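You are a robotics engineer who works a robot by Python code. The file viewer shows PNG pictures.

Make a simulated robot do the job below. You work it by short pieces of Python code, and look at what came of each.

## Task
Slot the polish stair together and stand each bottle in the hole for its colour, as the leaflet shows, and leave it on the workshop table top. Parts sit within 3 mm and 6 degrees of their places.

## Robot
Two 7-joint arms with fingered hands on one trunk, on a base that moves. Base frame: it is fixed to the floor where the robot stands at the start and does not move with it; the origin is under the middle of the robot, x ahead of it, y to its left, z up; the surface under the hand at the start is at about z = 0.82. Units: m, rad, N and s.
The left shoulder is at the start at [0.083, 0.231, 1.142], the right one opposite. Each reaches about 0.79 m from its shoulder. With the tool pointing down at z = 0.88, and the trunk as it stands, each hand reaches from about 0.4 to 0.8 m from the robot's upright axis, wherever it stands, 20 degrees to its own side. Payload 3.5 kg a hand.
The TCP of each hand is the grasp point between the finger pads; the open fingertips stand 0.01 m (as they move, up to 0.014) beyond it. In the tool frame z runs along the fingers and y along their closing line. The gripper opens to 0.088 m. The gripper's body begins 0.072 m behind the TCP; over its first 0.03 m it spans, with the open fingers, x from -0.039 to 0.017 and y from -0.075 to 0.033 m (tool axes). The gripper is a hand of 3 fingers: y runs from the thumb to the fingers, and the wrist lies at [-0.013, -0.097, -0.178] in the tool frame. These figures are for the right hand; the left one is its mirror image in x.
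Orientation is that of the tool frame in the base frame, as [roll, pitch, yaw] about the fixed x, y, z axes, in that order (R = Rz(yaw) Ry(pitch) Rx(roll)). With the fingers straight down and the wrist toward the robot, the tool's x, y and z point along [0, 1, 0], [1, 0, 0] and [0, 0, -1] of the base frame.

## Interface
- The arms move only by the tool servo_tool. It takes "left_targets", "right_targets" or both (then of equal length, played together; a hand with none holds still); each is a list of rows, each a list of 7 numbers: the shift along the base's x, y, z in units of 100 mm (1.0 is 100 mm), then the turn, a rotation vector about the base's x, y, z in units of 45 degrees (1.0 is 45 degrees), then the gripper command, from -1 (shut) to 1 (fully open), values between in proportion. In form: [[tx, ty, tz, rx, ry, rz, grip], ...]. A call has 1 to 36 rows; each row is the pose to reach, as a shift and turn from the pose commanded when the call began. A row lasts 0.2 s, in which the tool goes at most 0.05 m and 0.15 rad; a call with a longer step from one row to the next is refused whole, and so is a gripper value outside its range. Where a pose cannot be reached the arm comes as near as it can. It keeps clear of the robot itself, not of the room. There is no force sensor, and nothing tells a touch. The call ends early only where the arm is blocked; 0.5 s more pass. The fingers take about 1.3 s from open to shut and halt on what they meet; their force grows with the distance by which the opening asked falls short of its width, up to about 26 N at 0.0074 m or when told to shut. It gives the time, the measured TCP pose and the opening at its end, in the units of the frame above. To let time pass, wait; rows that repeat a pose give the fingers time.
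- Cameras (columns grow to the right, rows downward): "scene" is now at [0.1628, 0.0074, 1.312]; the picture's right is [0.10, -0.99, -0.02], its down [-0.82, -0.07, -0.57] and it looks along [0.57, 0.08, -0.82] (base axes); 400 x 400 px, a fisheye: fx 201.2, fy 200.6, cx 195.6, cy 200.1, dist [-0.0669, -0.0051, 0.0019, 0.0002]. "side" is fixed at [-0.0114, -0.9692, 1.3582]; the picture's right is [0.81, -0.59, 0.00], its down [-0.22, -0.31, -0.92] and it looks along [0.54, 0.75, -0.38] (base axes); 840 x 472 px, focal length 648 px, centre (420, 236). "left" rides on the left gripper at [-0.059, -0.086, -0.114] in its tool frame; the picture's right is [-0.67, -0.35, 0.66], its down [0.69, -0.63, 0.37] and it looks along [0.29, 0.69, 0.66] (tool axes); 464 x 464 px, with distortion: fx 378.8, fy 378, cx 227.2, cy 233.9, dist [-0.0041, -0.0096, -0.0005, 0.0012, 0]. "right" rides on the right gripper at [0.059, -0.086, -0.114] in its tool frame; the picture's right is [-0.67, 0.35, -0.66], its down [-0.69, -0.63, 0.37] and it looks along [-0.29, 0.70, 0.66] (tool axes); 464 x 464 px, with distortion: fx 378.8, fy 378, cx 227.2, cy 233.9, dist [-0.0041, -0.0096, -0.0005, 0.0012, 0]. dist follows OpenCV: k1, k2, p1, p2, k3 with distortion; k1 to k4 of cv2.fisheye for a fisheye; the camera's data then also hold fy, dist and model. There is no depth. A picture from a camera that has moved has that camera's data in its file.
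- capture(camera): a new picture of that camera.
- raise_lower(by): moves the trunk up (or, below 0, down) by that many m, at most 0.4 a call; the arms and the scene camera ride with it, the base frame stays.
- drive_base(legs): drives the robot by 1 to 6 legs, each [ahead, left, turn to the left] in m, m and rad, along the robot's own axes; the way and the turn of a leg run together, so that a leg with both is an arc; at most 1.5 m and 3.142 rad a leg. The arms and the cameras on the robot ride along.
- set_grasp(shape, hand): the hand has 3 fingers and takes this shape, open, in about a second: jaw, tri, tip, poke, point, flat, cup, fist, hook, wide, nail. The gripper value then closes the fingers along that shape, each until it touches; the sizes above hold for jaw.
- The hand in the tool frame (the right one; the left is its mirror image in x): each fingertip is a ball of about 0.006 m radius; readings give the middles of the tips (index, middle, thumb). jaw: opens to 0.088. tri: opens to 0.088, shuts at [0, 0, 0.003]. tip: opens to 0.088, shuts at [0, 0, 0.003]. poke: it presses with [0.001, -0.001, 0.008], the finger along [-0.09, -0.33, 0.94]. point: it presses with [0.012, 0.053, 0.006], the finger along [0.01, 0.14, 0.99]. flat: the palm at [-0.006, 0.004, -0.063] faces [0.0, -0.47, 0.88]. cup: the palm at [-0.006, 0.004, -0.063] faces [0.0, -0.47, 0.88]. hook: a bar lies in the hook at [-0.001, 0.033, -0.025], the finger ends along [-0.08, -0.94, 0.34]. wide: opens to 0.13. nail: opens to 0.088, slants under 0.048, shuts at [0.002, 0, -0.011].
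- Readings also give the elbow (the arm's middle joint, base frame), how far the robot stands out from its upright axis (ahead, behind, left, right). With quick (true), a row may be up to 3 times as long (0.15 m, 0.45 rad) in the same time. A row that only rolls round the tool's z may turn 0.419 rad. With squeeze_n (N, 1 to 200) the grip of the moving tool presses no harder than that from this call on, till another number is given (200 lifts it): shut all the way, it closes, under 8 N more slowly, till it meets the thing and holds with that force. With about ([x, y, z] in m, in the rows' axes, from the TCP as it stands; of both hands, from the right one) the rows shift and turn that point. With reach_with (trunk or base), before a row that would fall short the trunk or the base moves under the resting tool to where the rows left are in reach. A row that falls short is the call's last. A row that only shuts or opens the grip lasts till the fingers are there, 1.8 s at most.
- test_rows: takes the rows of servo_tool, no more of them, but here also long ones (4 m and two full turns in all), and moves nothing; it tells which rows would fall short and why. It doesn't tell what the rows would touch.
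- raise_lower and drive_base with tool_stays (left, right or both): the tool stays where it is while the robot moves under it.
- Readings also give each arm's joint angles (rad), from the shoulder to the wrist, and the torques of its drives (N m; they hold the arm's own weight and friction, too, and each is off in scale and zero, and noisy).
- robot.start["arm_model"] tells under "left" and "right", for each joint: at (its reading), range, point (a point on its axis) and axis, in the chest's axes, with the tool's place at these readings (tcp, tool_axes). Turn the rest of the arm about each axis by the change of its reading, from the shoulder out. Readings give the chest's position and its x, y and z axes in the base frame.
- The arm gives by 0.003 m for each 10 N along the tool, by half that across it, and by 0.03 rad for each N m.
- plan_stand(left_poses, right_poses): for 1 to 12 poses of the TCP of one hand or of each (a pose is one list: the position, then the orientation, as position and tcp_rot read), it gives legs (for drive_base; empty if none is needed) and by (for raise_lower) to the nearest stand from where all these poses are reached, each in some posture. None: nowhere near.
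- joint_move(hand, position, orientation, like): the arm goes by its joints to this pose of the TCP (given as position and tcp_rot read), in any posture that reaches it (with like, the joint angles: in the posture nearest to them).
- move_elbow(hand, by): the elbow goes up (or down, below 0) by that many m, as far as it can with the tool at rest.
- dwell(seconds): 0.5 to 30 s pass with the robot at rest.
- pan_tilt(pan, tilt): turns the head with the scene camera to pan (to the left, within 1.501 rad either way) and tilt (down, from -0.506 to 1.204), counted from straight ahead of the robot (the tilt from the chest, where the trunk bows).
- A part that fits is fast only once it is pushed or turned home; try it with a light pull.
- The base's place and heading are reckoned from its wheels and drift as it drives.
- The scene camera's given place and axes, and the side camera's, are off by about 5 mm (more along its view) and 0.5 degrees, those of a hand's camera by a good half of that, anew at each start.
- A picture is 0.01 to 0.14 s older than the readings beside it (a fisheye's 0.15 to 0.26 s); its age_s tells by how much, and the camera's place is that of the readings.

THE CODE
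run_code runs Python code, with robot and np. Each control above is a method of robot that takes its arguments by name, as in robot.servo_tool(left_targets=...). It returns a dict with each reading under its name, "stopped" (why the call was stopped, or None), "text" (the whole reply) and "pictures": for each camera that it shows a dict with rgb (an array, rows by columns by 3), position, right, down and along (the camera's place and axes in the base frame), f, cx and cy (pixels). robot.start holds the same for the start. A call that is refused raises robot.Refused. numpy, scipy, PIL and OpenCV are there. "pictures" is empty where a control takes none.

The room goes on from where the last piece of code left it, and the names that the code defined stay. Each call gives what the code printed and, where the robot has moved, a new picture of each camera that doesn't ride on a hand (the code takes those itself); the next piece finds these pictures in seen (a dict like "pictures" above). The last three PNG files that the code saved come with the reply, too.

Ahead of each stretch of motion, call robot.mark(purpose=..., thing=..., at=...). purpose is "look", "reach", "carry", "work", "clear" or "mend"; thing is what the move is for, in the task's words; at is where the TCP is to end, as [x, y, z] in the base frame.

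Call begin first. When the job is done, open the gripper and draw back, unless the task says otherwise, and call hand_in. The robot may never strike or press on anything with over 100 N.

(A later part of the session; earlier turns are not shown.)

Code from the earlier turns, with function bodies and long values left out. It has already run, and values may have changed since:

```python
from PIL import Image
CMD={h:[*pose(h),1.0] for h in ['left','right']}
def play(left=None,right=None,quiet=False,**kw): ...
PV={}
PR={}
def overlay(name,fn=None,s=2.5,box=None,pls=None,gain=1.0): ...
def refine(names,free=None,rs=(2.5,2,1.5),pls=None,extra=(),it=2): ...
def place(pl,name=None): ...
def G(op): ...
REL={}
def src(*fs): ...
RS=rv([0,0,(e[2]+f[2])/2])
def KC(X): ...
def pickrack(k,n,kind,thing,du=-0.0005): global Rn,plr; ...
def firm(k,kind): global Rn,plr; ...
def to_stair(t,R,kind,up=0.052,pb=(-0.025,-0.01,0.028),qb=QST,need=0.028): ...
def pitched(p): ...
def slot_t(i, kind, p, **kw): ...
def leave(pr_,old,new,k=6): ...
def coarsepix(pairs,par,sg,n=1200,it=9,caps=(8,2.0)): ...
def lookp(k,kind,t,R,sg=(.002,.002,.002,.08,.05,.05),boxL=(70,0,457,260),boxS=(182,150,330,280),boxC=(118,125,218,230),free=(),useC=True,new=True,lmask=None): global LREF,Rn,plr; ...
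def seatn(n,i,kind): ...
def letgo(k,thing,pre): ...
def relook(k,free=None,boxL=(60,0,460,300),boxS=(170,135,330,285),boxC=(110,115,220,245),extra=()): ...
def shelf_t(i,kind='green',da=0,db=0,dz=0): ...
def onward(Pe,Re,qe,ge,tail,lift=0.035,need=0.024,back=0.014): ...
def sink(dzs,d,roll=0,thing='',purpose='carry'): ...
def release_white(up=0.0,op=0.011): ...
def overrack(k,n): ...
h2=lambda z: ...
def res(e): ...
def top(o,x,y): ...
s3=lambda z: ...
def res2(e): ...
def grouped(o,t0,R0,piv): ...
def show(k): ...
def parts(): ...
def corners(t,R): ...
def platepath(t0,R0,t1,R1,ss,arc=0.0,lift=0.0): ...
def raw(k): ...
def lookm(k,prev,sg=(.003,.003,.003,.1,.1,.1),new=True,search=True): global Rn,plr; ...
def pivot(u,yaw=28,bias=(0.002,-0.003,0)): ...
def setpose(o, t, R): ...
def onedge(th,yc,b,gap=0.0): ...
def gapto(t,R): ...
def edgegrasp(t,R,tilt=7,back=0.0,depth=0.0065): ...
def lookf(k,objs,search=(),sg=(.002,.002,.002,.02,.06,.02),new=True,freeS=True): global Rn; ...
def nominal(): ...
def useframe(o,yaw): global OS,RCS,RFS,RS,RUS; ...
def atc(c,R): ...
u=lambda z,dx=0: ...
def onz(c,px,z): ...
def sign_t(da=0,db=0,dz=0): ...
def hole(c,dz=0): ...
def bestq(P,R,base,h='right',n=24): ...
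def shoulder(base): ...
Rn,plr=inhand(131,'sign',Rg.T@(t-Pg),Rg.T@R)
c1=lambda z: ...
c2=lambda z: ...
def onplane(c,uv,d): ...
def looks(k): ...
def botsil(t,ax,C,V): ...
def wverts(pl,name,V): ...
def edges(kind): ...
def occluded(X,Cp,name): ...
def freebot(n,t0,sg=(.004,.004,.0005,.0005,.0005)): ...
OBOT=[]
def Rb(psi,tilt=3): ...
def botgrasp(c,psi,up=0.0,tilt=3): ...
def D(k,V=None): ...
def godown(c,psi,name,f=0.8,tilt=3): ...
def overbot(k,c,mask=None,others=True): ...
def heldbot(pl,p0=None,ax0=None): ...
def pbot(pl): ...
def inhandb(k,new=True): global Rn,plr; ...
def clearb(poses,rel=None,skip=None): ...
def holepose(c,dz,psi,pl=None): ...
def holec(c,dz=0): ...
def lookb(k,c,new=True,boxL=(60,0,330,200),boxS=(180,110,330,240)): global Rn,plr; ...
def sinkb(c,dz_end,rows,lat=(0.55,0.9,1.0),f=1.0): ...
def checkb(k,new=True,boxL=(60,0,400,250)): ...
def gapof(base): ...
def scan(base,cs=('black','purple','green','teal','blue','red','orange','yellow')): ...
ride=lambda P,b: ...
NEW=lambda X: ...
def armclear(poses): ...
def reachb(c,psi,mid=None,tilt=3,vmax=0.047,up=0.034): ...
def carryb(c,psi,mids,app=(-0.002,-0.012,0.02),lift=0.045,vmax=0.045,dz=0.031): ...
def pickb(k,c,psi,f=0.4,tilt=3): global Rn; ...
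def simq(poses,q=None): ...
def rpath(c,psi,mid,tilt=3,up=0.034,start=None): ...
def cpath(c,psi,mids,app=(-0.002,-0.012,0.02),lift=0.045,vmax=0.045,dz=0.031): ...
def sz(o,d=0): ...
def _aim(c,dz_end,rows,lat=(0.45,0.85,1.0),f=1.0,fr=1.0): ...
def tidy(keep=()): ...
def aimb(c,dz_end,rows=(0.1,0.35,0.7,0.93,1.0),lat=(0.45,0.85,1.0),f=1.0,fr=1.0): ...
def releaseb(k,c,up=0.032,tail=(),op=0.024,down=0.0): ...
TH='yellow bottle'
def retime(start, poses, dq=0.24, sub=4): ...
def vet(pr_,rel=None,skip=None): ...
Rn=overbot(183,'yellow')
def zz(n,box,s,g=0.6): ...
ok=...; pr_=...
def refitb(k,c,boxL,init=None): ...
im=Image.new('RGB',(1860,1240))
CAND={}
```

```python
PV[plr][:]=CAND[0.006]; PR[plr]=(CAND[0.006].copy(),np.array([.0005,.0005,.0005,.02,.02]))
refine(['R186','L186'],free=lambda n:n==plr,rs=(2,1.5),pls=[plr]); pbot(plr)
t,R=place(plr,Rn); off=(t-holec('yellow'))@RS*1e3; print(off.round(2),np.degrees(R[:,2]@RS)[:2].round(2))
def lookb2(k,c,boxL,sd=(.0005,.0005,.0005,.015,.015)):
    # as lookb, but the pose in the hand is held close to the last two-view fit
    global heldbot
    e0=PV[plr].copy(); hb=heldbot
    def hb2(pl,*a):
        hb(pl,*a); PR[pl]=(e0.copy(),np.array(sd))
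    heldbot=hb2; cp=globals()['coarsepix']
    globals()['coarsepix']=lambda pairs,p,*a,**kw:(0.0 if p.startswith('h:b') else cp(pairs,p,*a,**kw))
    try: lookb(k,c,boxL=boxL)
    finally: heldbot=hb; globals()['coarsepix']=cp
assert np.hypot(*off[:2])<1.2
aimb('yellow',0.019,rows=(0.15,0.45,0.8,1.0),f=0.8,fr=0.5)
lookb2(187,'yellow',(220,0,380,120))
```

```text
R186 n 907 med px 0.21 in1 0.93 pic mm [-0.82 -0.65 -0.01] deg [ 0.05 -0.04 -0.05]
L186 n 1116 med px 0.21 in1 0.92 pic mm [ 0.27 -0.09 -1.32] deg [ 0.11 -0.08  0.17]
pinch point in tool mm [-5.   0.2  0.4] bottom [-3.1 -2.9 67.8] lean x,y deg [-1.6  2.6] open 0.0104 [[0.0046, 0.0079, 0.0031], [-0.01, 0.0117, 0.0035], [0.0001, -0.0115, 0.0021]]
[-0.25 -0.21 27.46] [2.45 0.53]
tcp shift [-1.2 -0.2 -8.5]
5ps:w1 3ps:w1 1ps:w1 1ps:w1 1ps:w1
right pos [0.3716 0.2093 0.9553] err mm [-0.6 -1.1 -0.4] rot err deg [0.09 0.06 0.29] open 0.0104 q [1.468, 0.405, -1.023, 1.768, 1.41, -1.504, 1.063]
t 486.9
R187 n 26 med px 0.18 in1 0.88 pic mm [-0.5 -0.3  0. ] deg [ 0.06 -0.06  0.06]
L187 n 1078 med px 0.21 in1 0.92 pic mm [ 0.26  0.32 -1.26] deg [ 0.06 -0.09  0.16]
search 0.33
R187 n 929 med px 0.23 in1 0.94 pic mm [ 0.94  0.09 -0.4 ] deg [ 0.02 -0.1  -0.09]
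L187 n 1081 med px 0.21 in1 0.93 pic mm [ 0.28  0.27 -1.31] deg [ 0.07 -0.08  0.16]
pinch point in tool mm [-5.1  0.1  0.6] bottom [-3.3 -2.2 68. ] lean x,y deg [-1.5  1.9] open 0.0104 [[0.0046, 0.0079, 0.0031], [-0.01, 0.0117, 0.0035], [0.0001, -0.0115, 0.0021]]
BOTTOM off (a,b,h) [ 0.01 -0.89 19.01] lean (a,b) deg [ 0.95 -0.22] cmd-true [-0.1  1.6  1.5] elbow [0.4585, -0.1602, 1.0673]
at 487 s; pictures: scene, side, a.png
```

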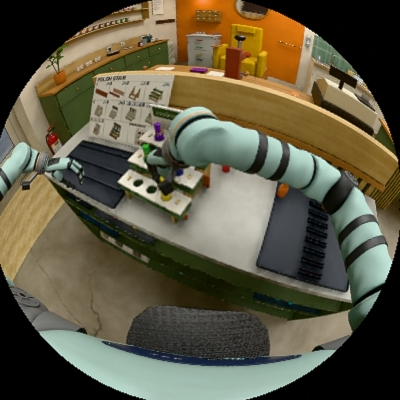

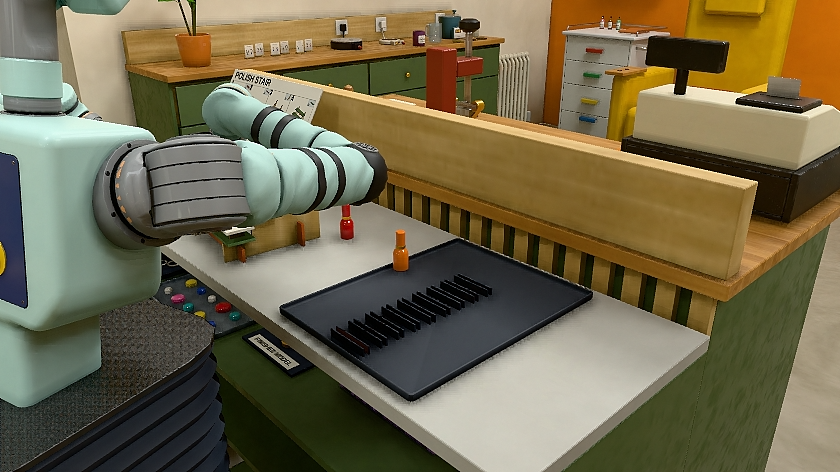

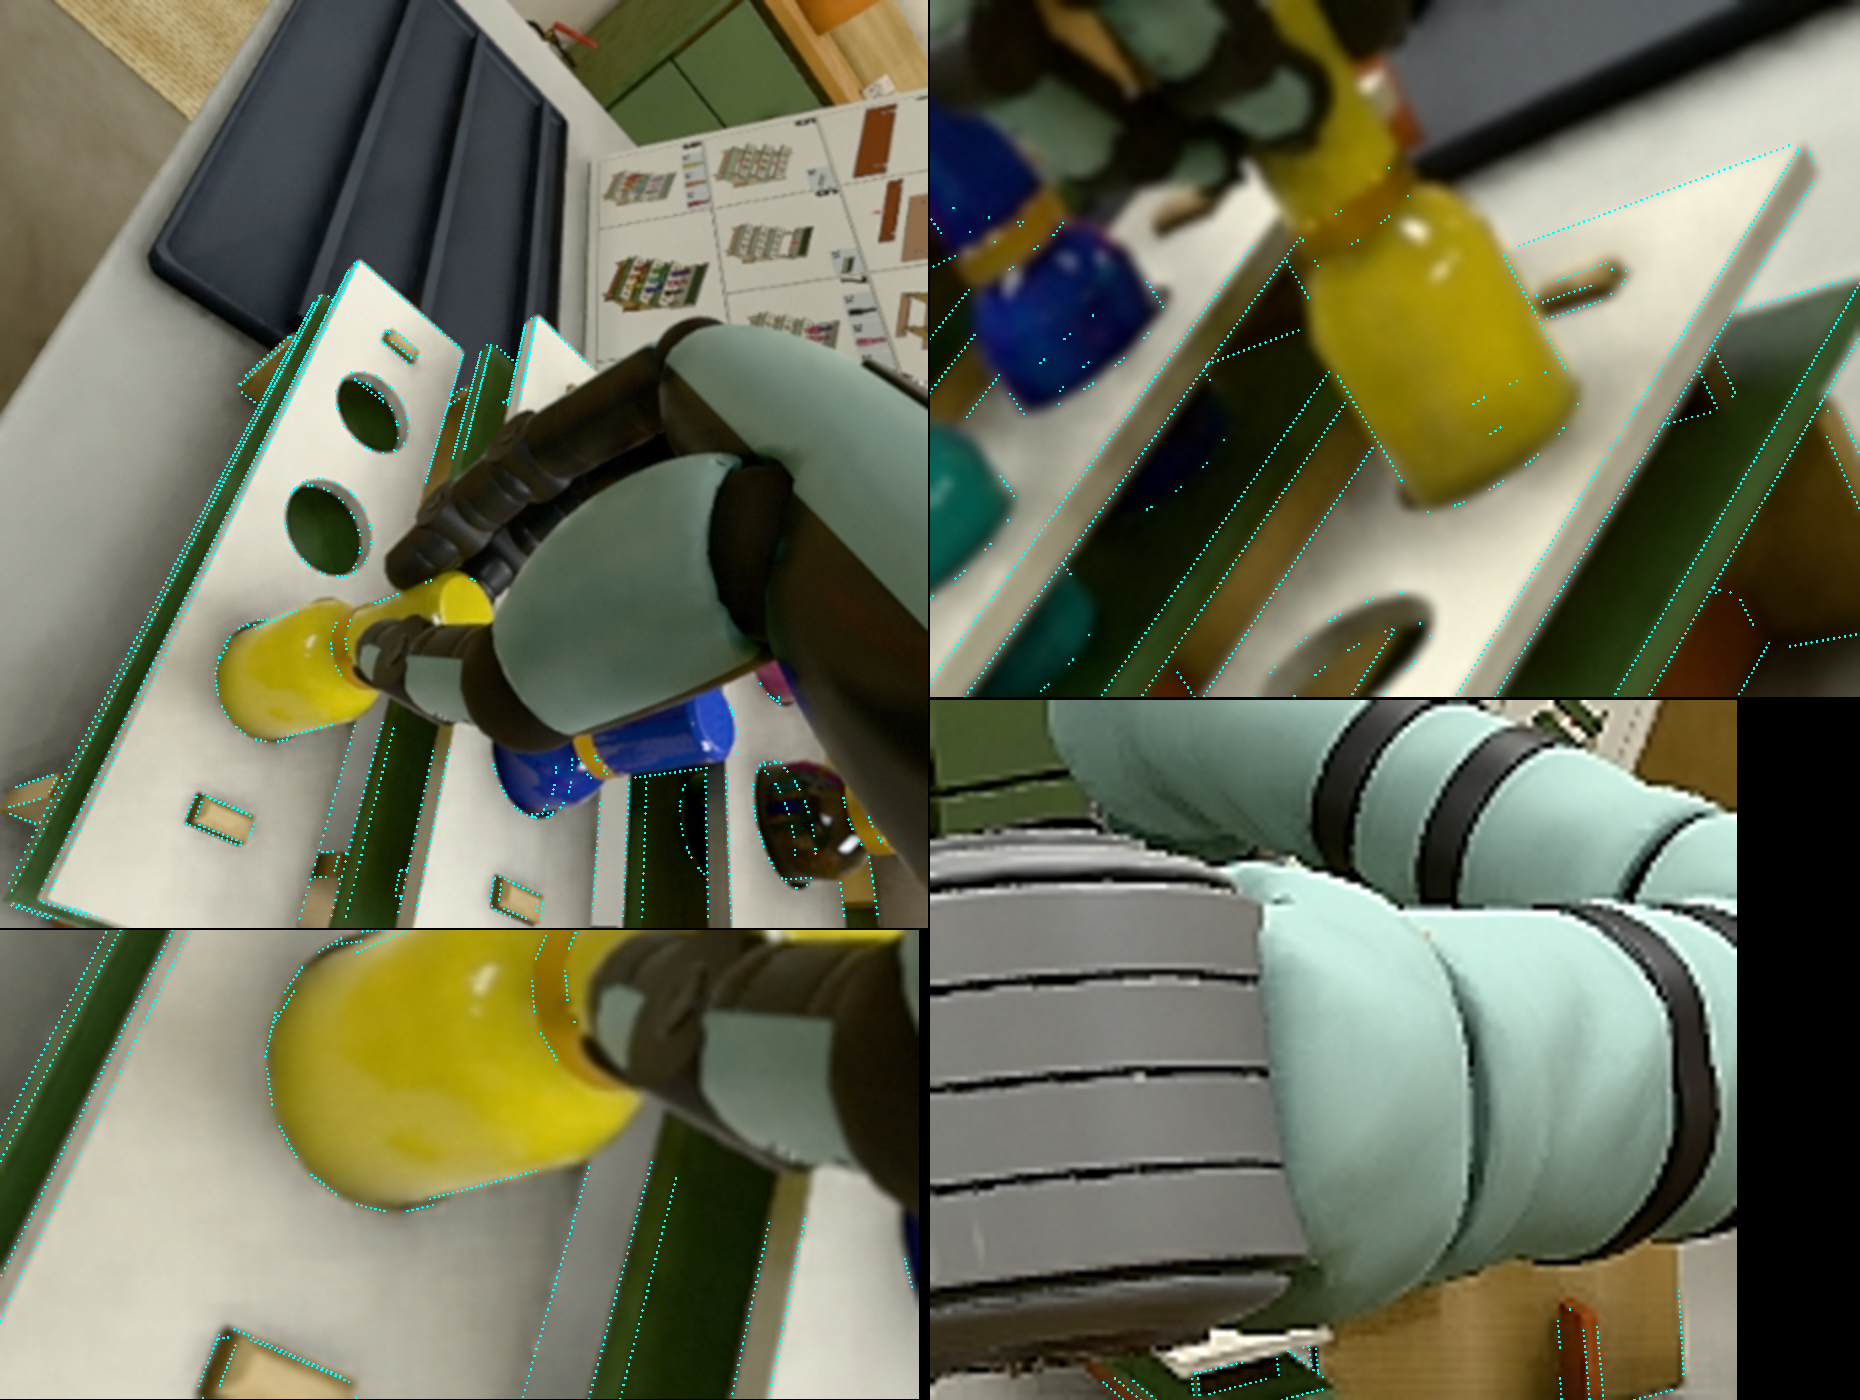

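```python
sinkb('yellow',-0.0003,(0.14,0.42,0.72,0.93,1.0),f=0.3)
lookb2(188,'yellow',(220,0,380,120))
```

```text
right pos [0.3704 0.2101 0.9359] err mm [-1.7 -0.6 -0.5] rot err deg [0.09 0.06 0.29] open 0.0107 q [1.435, 0.393, -1.042, 1.761, 1.361, -1.478, 1.049]
t 488.5
R188 n 23 med px 0.27 in1 0.96 pic mm [-0.5 -0.3  0. ] deg [ 0.06 -0.06  0.06]
L188 n 1047 med px 0.20 in1 0.92 pic mm [ 0.21  0.02 -1.25] deg [ 0.1  -0.09  0.17]
search 0.32
R188 n 915 med px 0.23 in1 0.95 pic mm [-0.32  0.64 -0.53] deg [ 0.09 -0.04 -0.07]
L188 n 1041 med px 0.20 in1 0.93 pic mm [ 0.13 -0.07 -1.31] deg [ 0.11 -0.1   0.17]
pinch point in tool mm [-5.2  0.5  0.4] bottom [-3.3 -2.3 67.9] lean x,y deg [-1.6  2.3] open 0.0107 [[0.0046, 0.0079, 0.0031], [-0.0089, 0.0117, 0.0026], [0.0007, -0.0117, 0.0012]]
BOTTOM off (a,b,h) [-0.87  0.2   1.09] lean (a,b) deg [1.16 0.16] cmd-true [0.8 0.6 0.2] elbow [0.455, -0.1615, 1.0553]
at 488 s; pictures: scene, side, a.png
```

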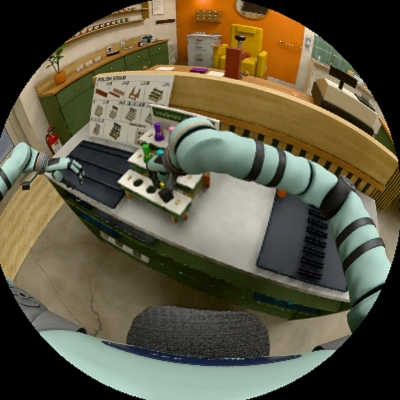

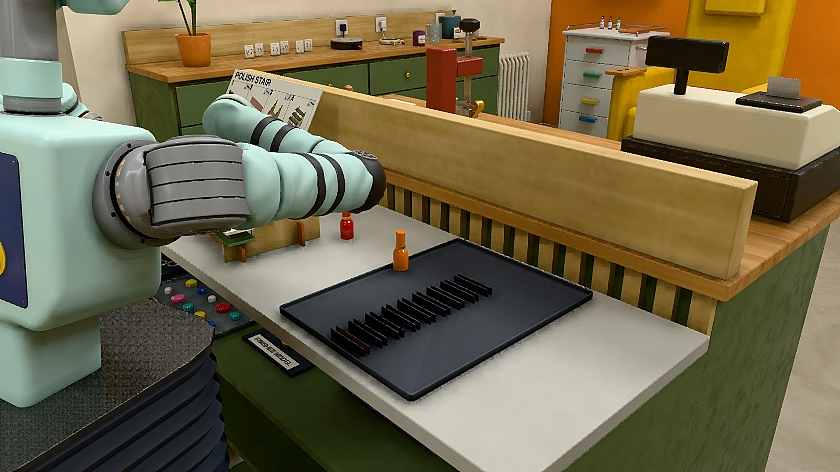

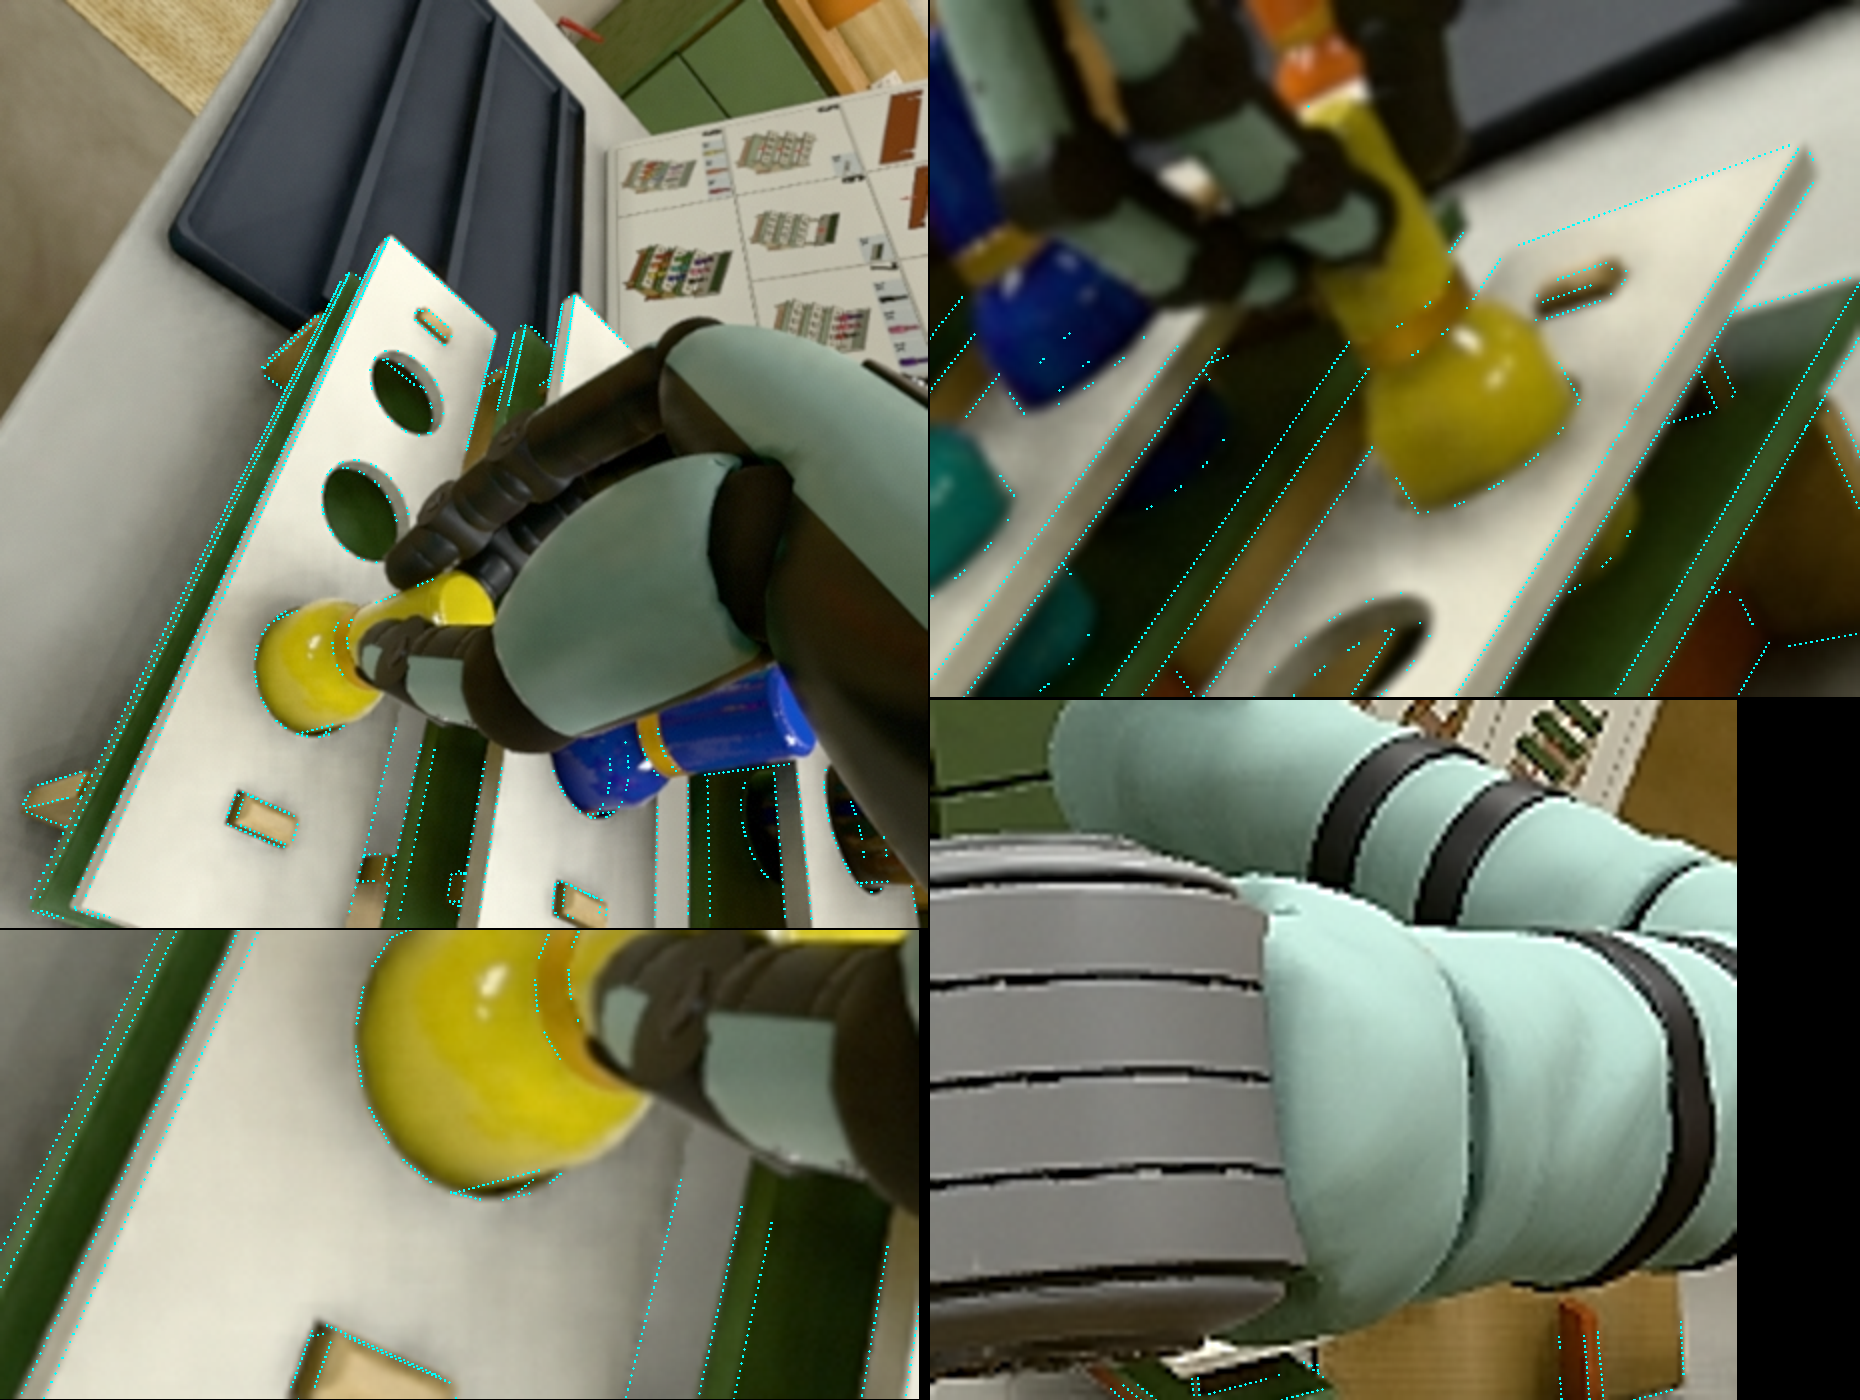

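```python
P0,R0_,_=CMD['right']
releaseb(189,'yellow',tail=[(P0+RS@[-0.004,-0.016,0.046],R0_,G(0.024),0.025)])
TH='orange bottle'
pr_,ok=reachb('orange',62,[((0.40,0.085,0.985),0.25),((0.555,-0.035,0.975),0.9)]); clearb([(*botgrasp('orange',62),G(0.034))],skip='B:orange'); ok=vet(pr_)
```

```text
19hs:w2 20hs:w2 24hs:w2 26h:teal 31h:teal 41h:teal 42h:blue
right pos [0.3695 0.1918 0.9818] err mm [ 1.  -2.8 -0.6] rot err deg [0.08 0.   0.29] open 0.0243 q [1.504, 0.452, -0.986, 1.838, 1.491, -1.567, 1.114]
t 491.3
R189 n 958 med px 0.22 in1 0.93 pic mm [-0.48  0.19 -0.3 ] deg [-0.01 -0.13 -0.03]
L189 n 1036 med px 0.21 in1 0.93 pic mm [ 0.2   0.29 -1.1 ] deg [ 0.05 -0.09  0.16]
R189 n 992 med px 0.22 in1 0.94 pic mm [-0.49  0.2  -0.3 ] deg [-0.   -0.13 -0.03]
L189 n 1178 med px 0.21 in1 0.94 pic mm [ 0.21  0.3  -1.09] deg [ 0.05 -0.09  0.17]
I:pink [-0.7  0.1  0.2] [ 0.1 -0.1]
I:black [0.4 0.7 0.2] [-0.1  0.6]
I:purple [ 0.3  0.7 -0.1] [ 0.2 -0. ]
I:blue [ 0.6  0.5 -0.3] [0.1 0.7]
I:teal [ 0.7 -1.5 -0.3] [0.  0.2]
I:green [0.1 0.9 0.1] [ 0.1 -0. ]
I:yellow [-0.3  0.4  0. ] [ 0.3 -0.1]
31hellow 41h:blue 57hs:w2 65hs:w3 79hs:w3 99h:sign 92hrange 62hrange 42hrange 26hrange 20hrange 20hrange
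every row is in reach 12
    [1.48, 0.5, -0.98, 1.88, 1.5, -1.57, 1.12] [0.47, -0.18, 1.08] 0.0
    [1.31, 0.88, -0.85, 2.16, 1.58, -1.55, 1.1] [0.48, -0.31, 1.08] 0.0
    [1.11, 1.13, -0.69, 2.04, 1.65, -1.39, 0.78] [0.46, -0.39, 1.08] 0.0
    [0.96, 1.16, -0.63, 1.85, 1.63, -1.26, 0.51] [0.44, -0.42, 1.06] 0.0
    [0.95, 1.15, -0.63, 1.85, 1.62, -1.24, 0.5] [0.44, -0.42, 1.05] 0.0
64htable
31hellow 41h:blue 57hs:w2 65hs:w3 79hs:w3 99h:sign 92hrange 62hrange 42hrange 26hrange 20hrange 20hrange
12 rows; maxstep 0.13 max j2 1.17 j4 2.16 [ 0.95  1.15 -0.63  1.85  1.62 -1.24  0.5 ] elbow [ 0.44 -0.42  1.05] min z 1.05
every row is in reach
at 491 s; pictures: scene, side, a.png
```

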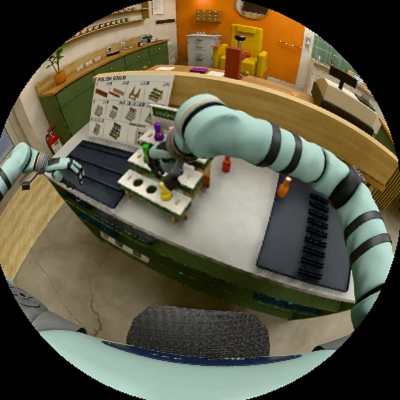

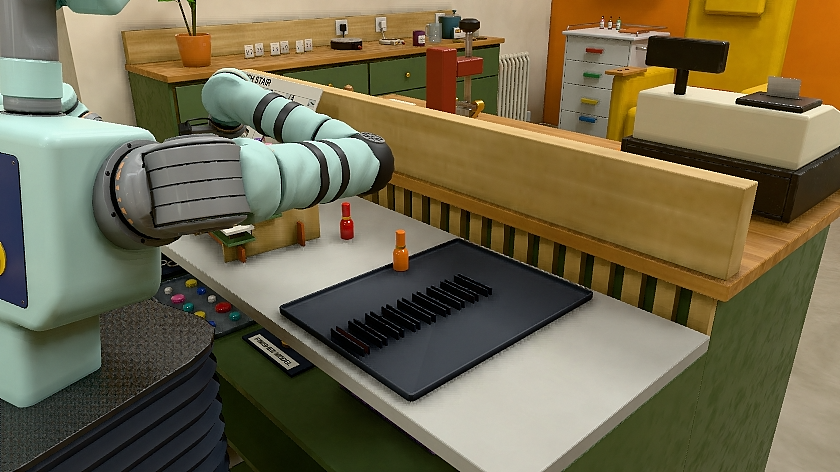

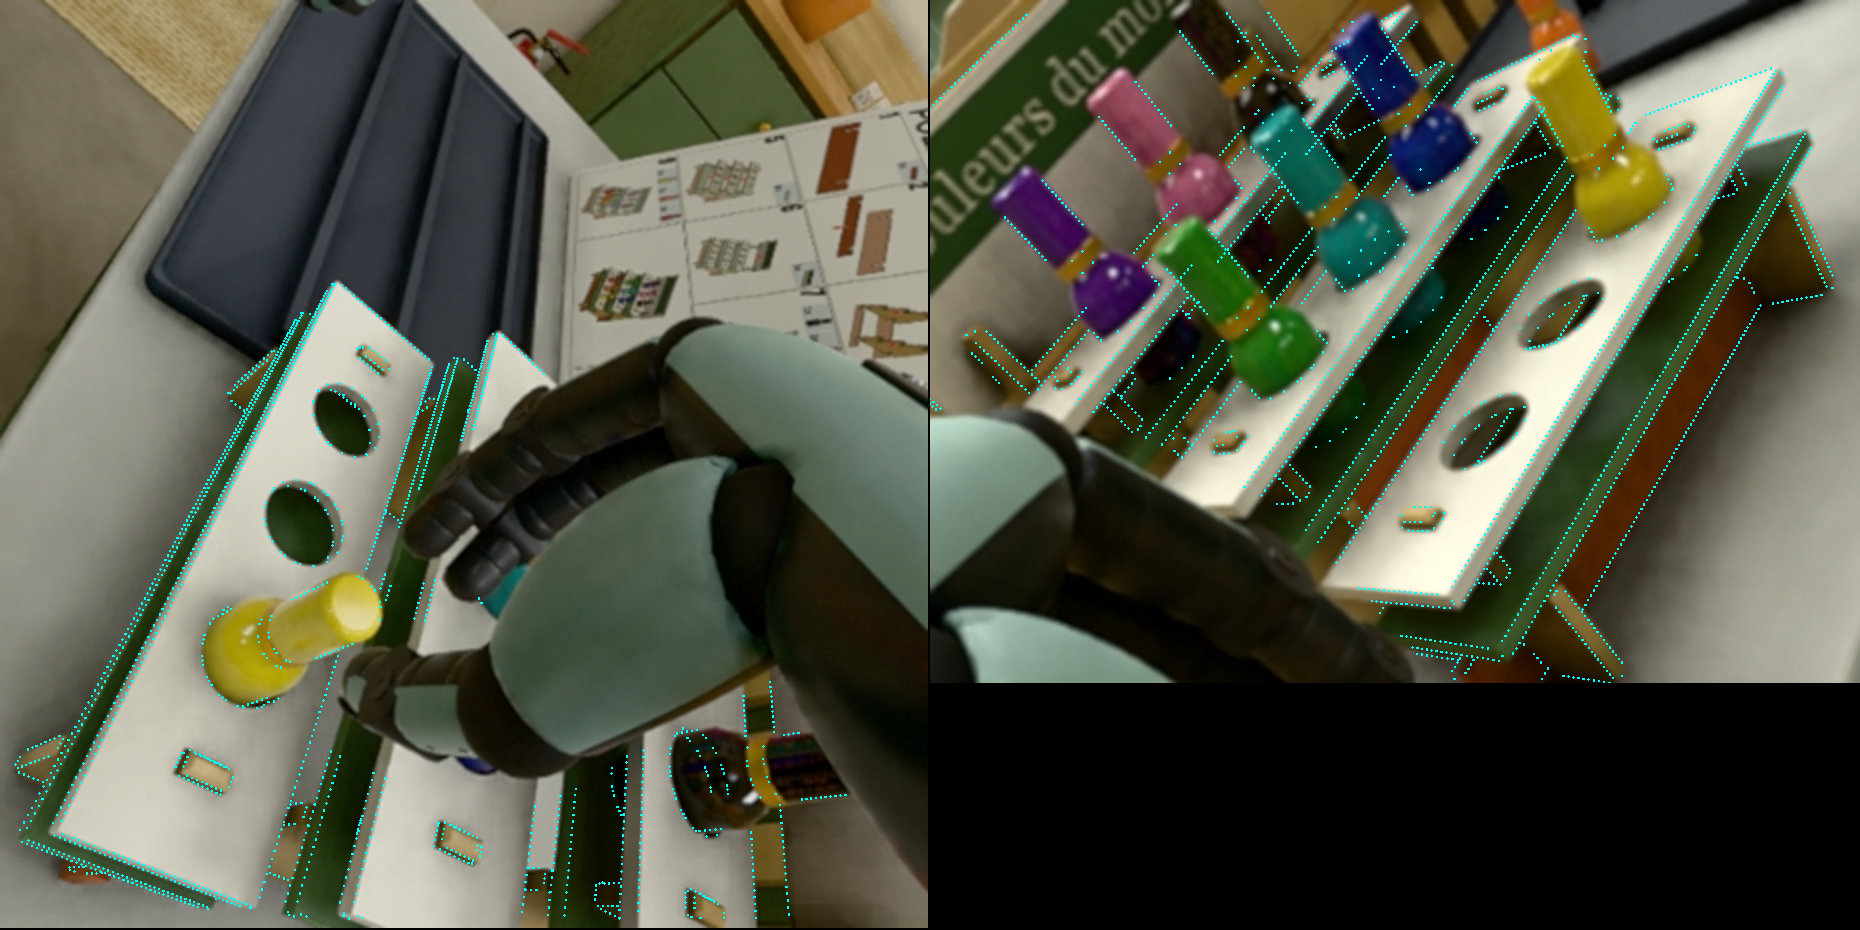

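```python
assert ok
robot.mark(purpose='reach',thing=TH,at=[float(x) for x in botgrasp('orange',62)[0]])
play(right=pr_)
Rn=overbot(190,'orange')
```

```text
right pos [ 0.5996 -0.0601  0.9279] err mm [-1.6  0.5  0.3] rot err deg [-0.14 -0.05  0.35] open 0.0335 q [0.965, 1.161, -0.635, 1.871, 1.62, -1.255, 0.527]
t 494.6
R190 n 153 med px 0.28 in1 0.93 pic mm [-0.52 -0.48 -0.22] deg [-0.03 -0.09 -0.09]
R190 n 153 med px 0.25 in1 0.94 pic mm [-0.3  -0.81 -0.13] deg [ 0.01 -0.05 -0.08]
bottle in tool [-2.3 -1.1 35.1] cmd-true [ 0.9 -0.6 -1.7] moved [-0.2  0.   0.5] [[0.0053, 0.0231, 0.003], [-0.0092, 0.0234, 0.0026], [0.0002, -0.0228, 0.0015]] elbow [0.4423, -0.4192, 1.0545]
at 495 s; pictures: scene, side, a.png
```

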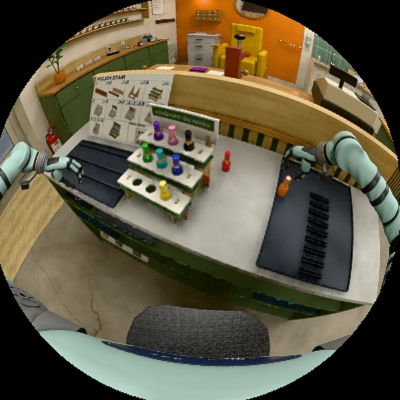

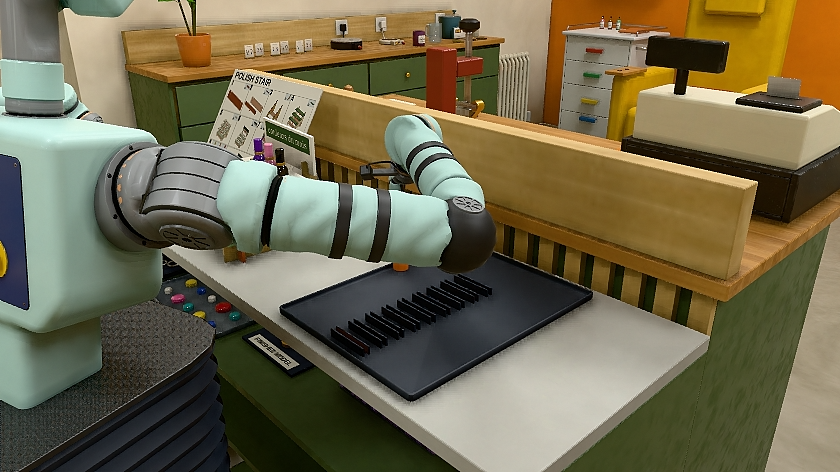

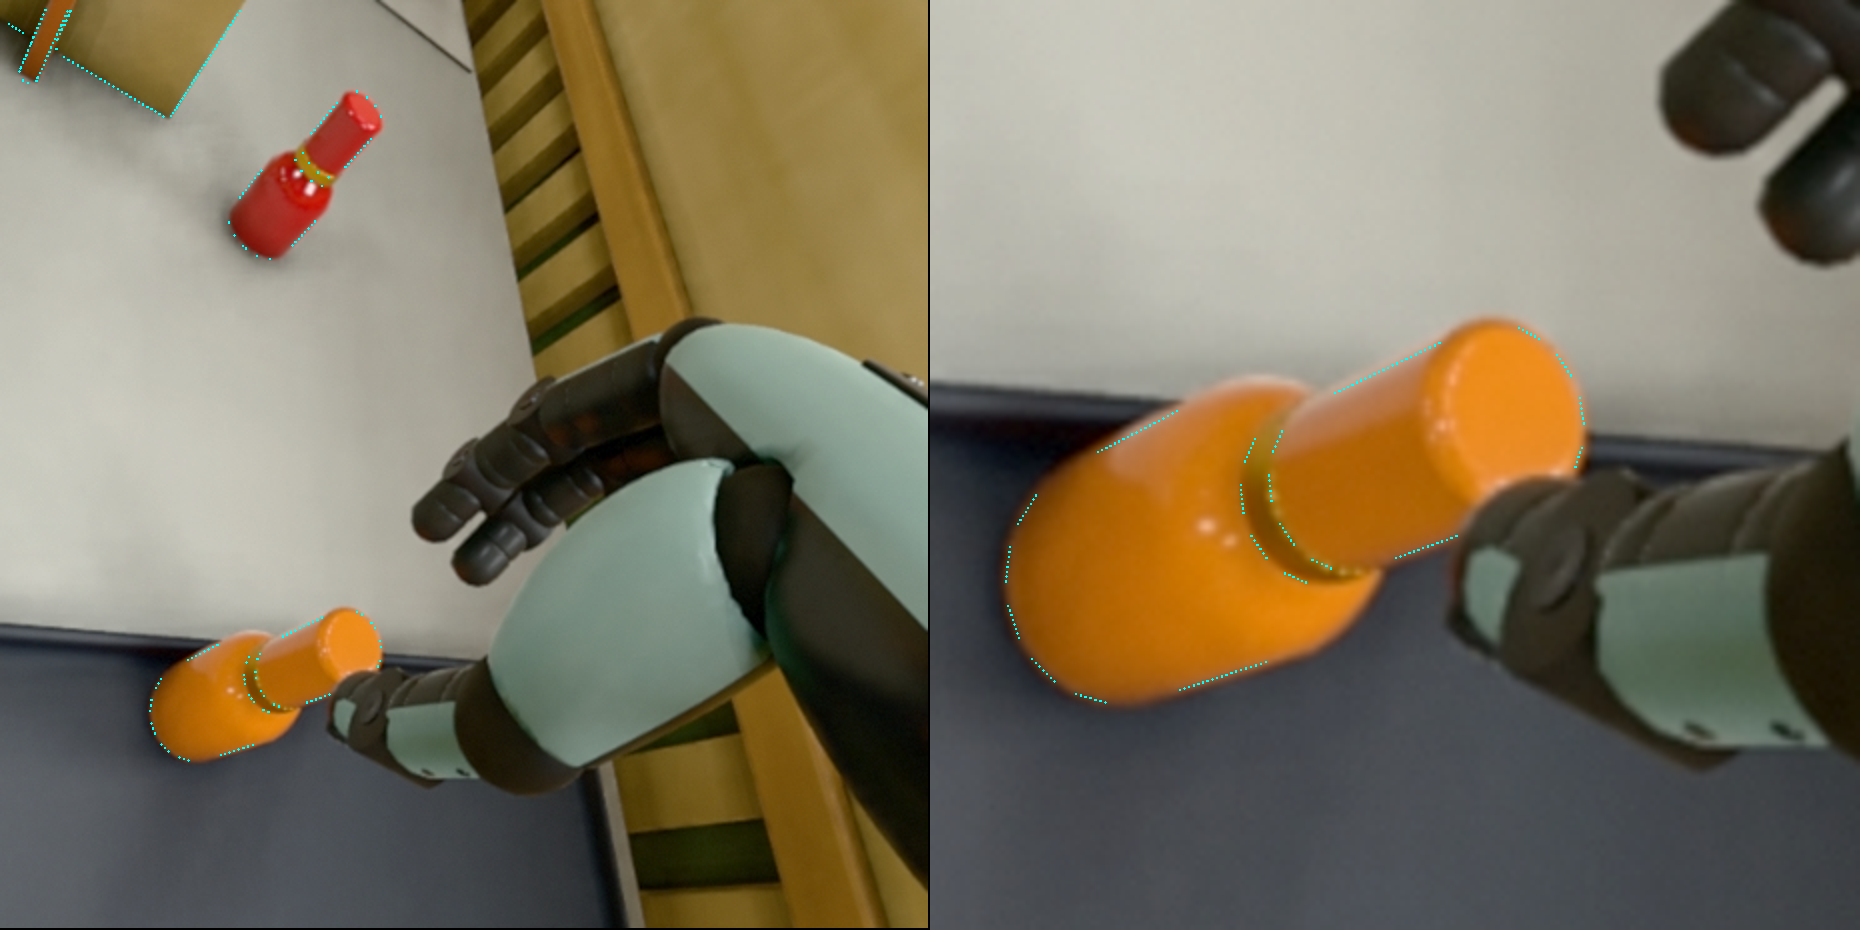

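```python
if pickb(191,'orange',62,f=0.5):
    print(holec('orange'))
    pr_=cpath('orange',80,[((0.545,-0.01,0.975),0.2),((0.005,-0.16,0.062),0.7,'rel'),((-0.012,-0.04,0.074),0.97,'rel'),((-0.008,0.0,0.052),1.0,'rel')],app=(-0.002,0.001,0.02))
    ok=vet(pr_,REL[plr](PV),'B:orange')
    for p in pr_: print(p[0].round(3),end=' ')
```

```text
right pos [ 0.5996 -0.0612  0.8923] err mm [-1.8 -0.4 -1. ] rot err deg [-0.14 -0.05  0.35] open 0.0335 q [0.895, 1.127, -0.649, 1.857, 1.534, -1.189, 0.489]
t 495.8
R191 n 116 med px 0.29 in1 0.94 pic mm [ 0.85 -0.23 -0.47] deg [ 0.05 -0.05  0.05]
R191 n 116 med px 0.26 in1 0.95 pic mm [ 0.43 -0.52 -0.23] deg [ 0.08 -0.09 -0.01]
bottle in tool [-2.3  2.  -0.9] cmd-true [ 1.9 -0.   0.5] moved [-0.3  0.4  0.1] [[0.0053, 0.0231, 0.003], [-0.0092, 0.0234, 0.0026], [0.0002, -0.0228, 0.0015]] elbow [0.4363, -0.4246, 1.0369]
right pos [ 0.5999 -0.0614  0.8928] err mm [-1.5 -0.6 -0.5] rot err deg [-0.14 -0.05  0.35] open 0.0112 q [0.895, 1.127, -0.649, 1.857, 1.536, -1.189, 0.487]
t 497.5
coarse 0.38
R192 n 36 med px 0.20 in1 1.00 pic mm [0. 0. 0.] deg [0. 0. 0.]
pinch point in tool mm [-0.9 -2.2 -4.3] bottom [-0.7 -2.7 63.2] lean x,y deg [-0.2  0.5] open 0.0112 [[0.0054, 0.0121, 0.0036], [-0.0092, 0.0119, 0.0044], [-0.0002, -0.0138, 0.003]]
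sd [0.0003 0.0005 0.0007 0.0042 0.0027]
[0.3751 0.2593 0.8672]
15ptable 34ptable 53ptable 72ptable 88ptable 93h:sign 84h:sign 79ps:w2 59ps:w2 45ps:w2 42pellow 23pellow 16pellow 22pellow 21ps:w2 12ps:w1 8ps:w1 8ps:w1
18 rows; maxstep 0.16 max j2 1.15 j4 2.13 [ 1.56  0.25 -1.02  1.48  1.45 -1.46  0.95] elbow [ 0.44 -0.11  1.08] min z 1.04
every row is in reach
[ 0.601 -0.061  0.9  ] [ 0.601 -0.06   0.919] [ 0.592 -0.052  0.939] [ 0.571 -0.034  0.958] [ 0.541 -0.009  0.973] [0.509 0.015 0.986] [0.475 0.038 0.996] [0.442 0.061 1.006] [0.409 0.085 1.016] [0.386 0.116 1.023] [0.374 0.154 1.029] [0.368 0.195 1.031] [0.366 0.233 1.024] [0.369 0.255 1.003] [0.372 0.262 0.981] [0.374 0.262 0.966] [0.375 0.262 0.961] [0.375 0.262 0.961]
at 498 s; pictures: scene, side, a.png
```

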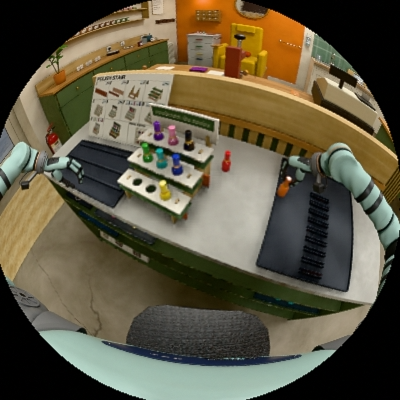

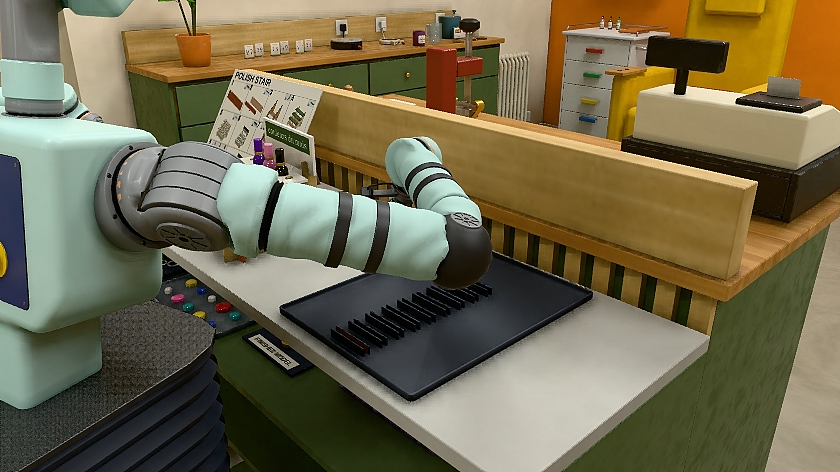

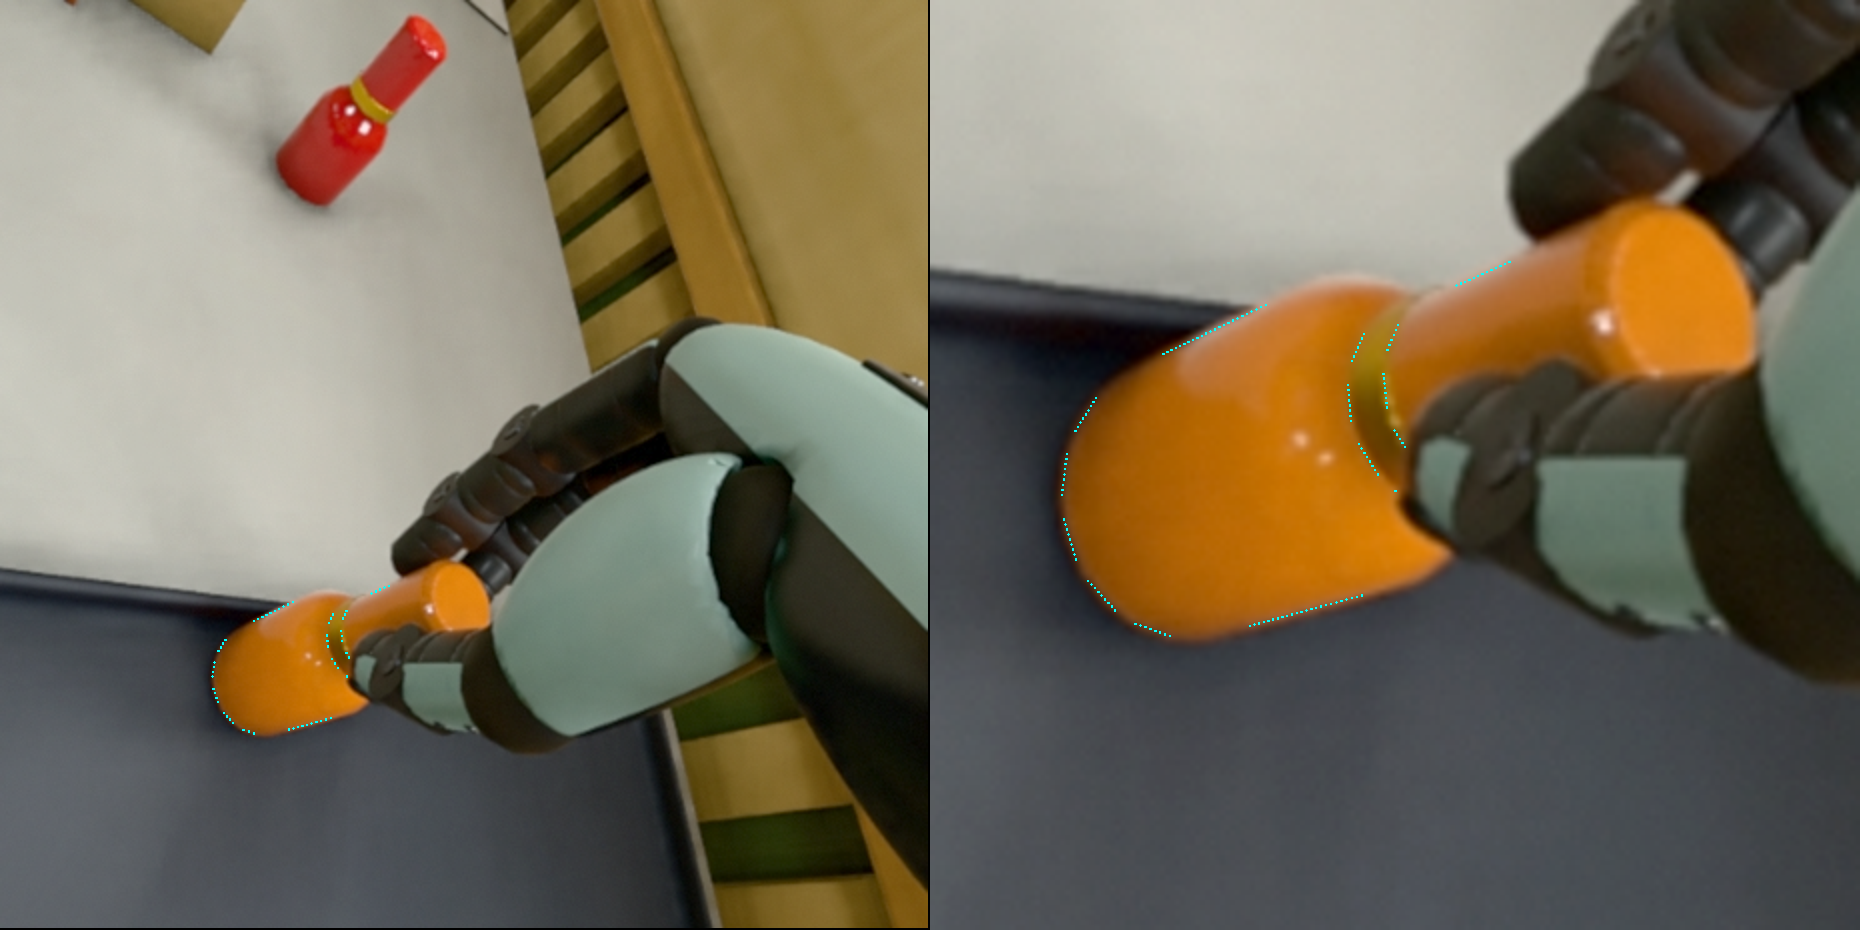

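```python
def fixdepth(z):
    ray=np.array([-0.36,0.52,0.78]); PV[plr][:3]+=ray*(z-PV[plr][2])/ray[2]; PR[plr]=(PV[plr].copy(),np.array([.0004,.0004,.0003,.05,.05]))
    refine([Rn],free=lambda n:n==plr,rs=(2.5,2),pls=[plr]); pbot(plr)
fixdepth(-0.0005)
pr_=cpath('orange',80,[((0.545,-0.01,0.975),0.2),((0.005,-0.16,0.064),0.7,'rel'),((-0.014,-0.035,0.078),0.97,'rel'),((-0.01,0.002,0.056),1.0,'rel')],app=(-0.002,0.001,0.02),vmax=0.043)
ok=vet(pr_,REL[plr](PV),'B:orange')
assert ok
robot.mark(purpose='carry',thing=TH,at=[float(x) for x in pr_[-1][0]])
play(right=pr_); OBOT.remove('B:orange')
def lookb2(k,c,boxL,sd=(.0005,.0005,.0005,.015,.015),coarse=None):
    global heldbot
    e0=PV[plr].copy(); hb=heldbot
    def hb2(pl,*a):
        hb(pl,*a); PR[pl]=(e0.copy(),np.array(sd))
    heldbot=hb2; cp=globals()['coarsepix']
    globals()['coarsepix']=lambda pairs,p,*a,**kw:((cp(pairs,p,coarse,**kw) if coarse else 0.0) if p.startswith('h:b') else cp(pairs,p,*a,**kw))
    try: lookb(k,c,boxL=boxL)
    finally: heldbot=hb; globals()['coarsepix']=cp
lookb2(193,'orange',(195,30,355,150),sd=(.0015,.0006,.0005,.05,.03),coarse=(.0008,.0003,.0003,.03,.03))
```

```text
R192 n 36 med px 0.31 in1 0.97 pic mm [0. 0. 0.] deg [0. 0. 0.]
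pinch point in tool mm [-2.4  0.2 -0.7] bottom [-1.7 -1.5 66.8] lean x,y deg [-0.6  1.5] open 0.0112 [[0.0054, 0.0121, 0.0036], [-0.0092, 0.0119, 0.0044], [-0.0002, -0.0138, 0.003]]
12ptable 31ptable 52ptable 71ptable 87ptable 92h:sign 85h:sign 77ps:w2 58ps:w2 47ps:w2 42pellow 27pellow 21pellow 24pellow 21ps:w2 12ps:w1 8ps:w1 8ps:w1
18 rows; maxstep 0.16 max j2 1.15 j4 2.14 [ 1.56  0.27 -1.02  1.52  1.43 -1.46  0.97] elbow [ 0.44 -0.11  1.08] min z 1.04
every row is in reach
right pos [0.3711 0.2591 0.9648] err mm [-1.6 -0.4 -0.2] rot err deg [-0.04  0.13 -0.01] open 0.0122 q [1.569, 0.271, -1.035, 1.529, 1.431, -1.456, 0.988]
t 501.8
R193 n 36 med px 0.33 in1 1.00 pic mm [-0.5 -0.3  0. ] deg [ 0.06 -0.06  0.06]
L193 n 968 med px 0.22 in1 0.91 pic mm [ 0.17  0.15 -1.13] deg [ 0.06 -0.1   0.15]
search 0.34
R193 n 811 med px 0.20 in1 0.94 pic mm [-1.63  1.45  0.84] deg [-0.17 -0.06  0.03]
L193 n 987 med px 0.22 in1 0.92 pic mm [ 0.21  0.04 -1.24] deg [ 0.09 -0.09  0.17]
pinch point in tool mm [-3.1  0.9 -1.3] bottom [-1.3 -1.7 66.1] lean x,y deg [-1.4  2.2] open 0.0122 [[0.005, 0.0107, 0.0026], [-0.0091, 0.0121, 0.0032], [0.0005, -0.0109, 0.0022]]
BOTTOM off (a,b,h) [-1.48 -0.47 31.2 ] lean (a,b) deg [0.99 0.52] cmd-true [1.1 0.4 0.4] elbow [0.4394, -0.114, 1.0836]
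at 502 s; pictures: scene, side, a.png
```

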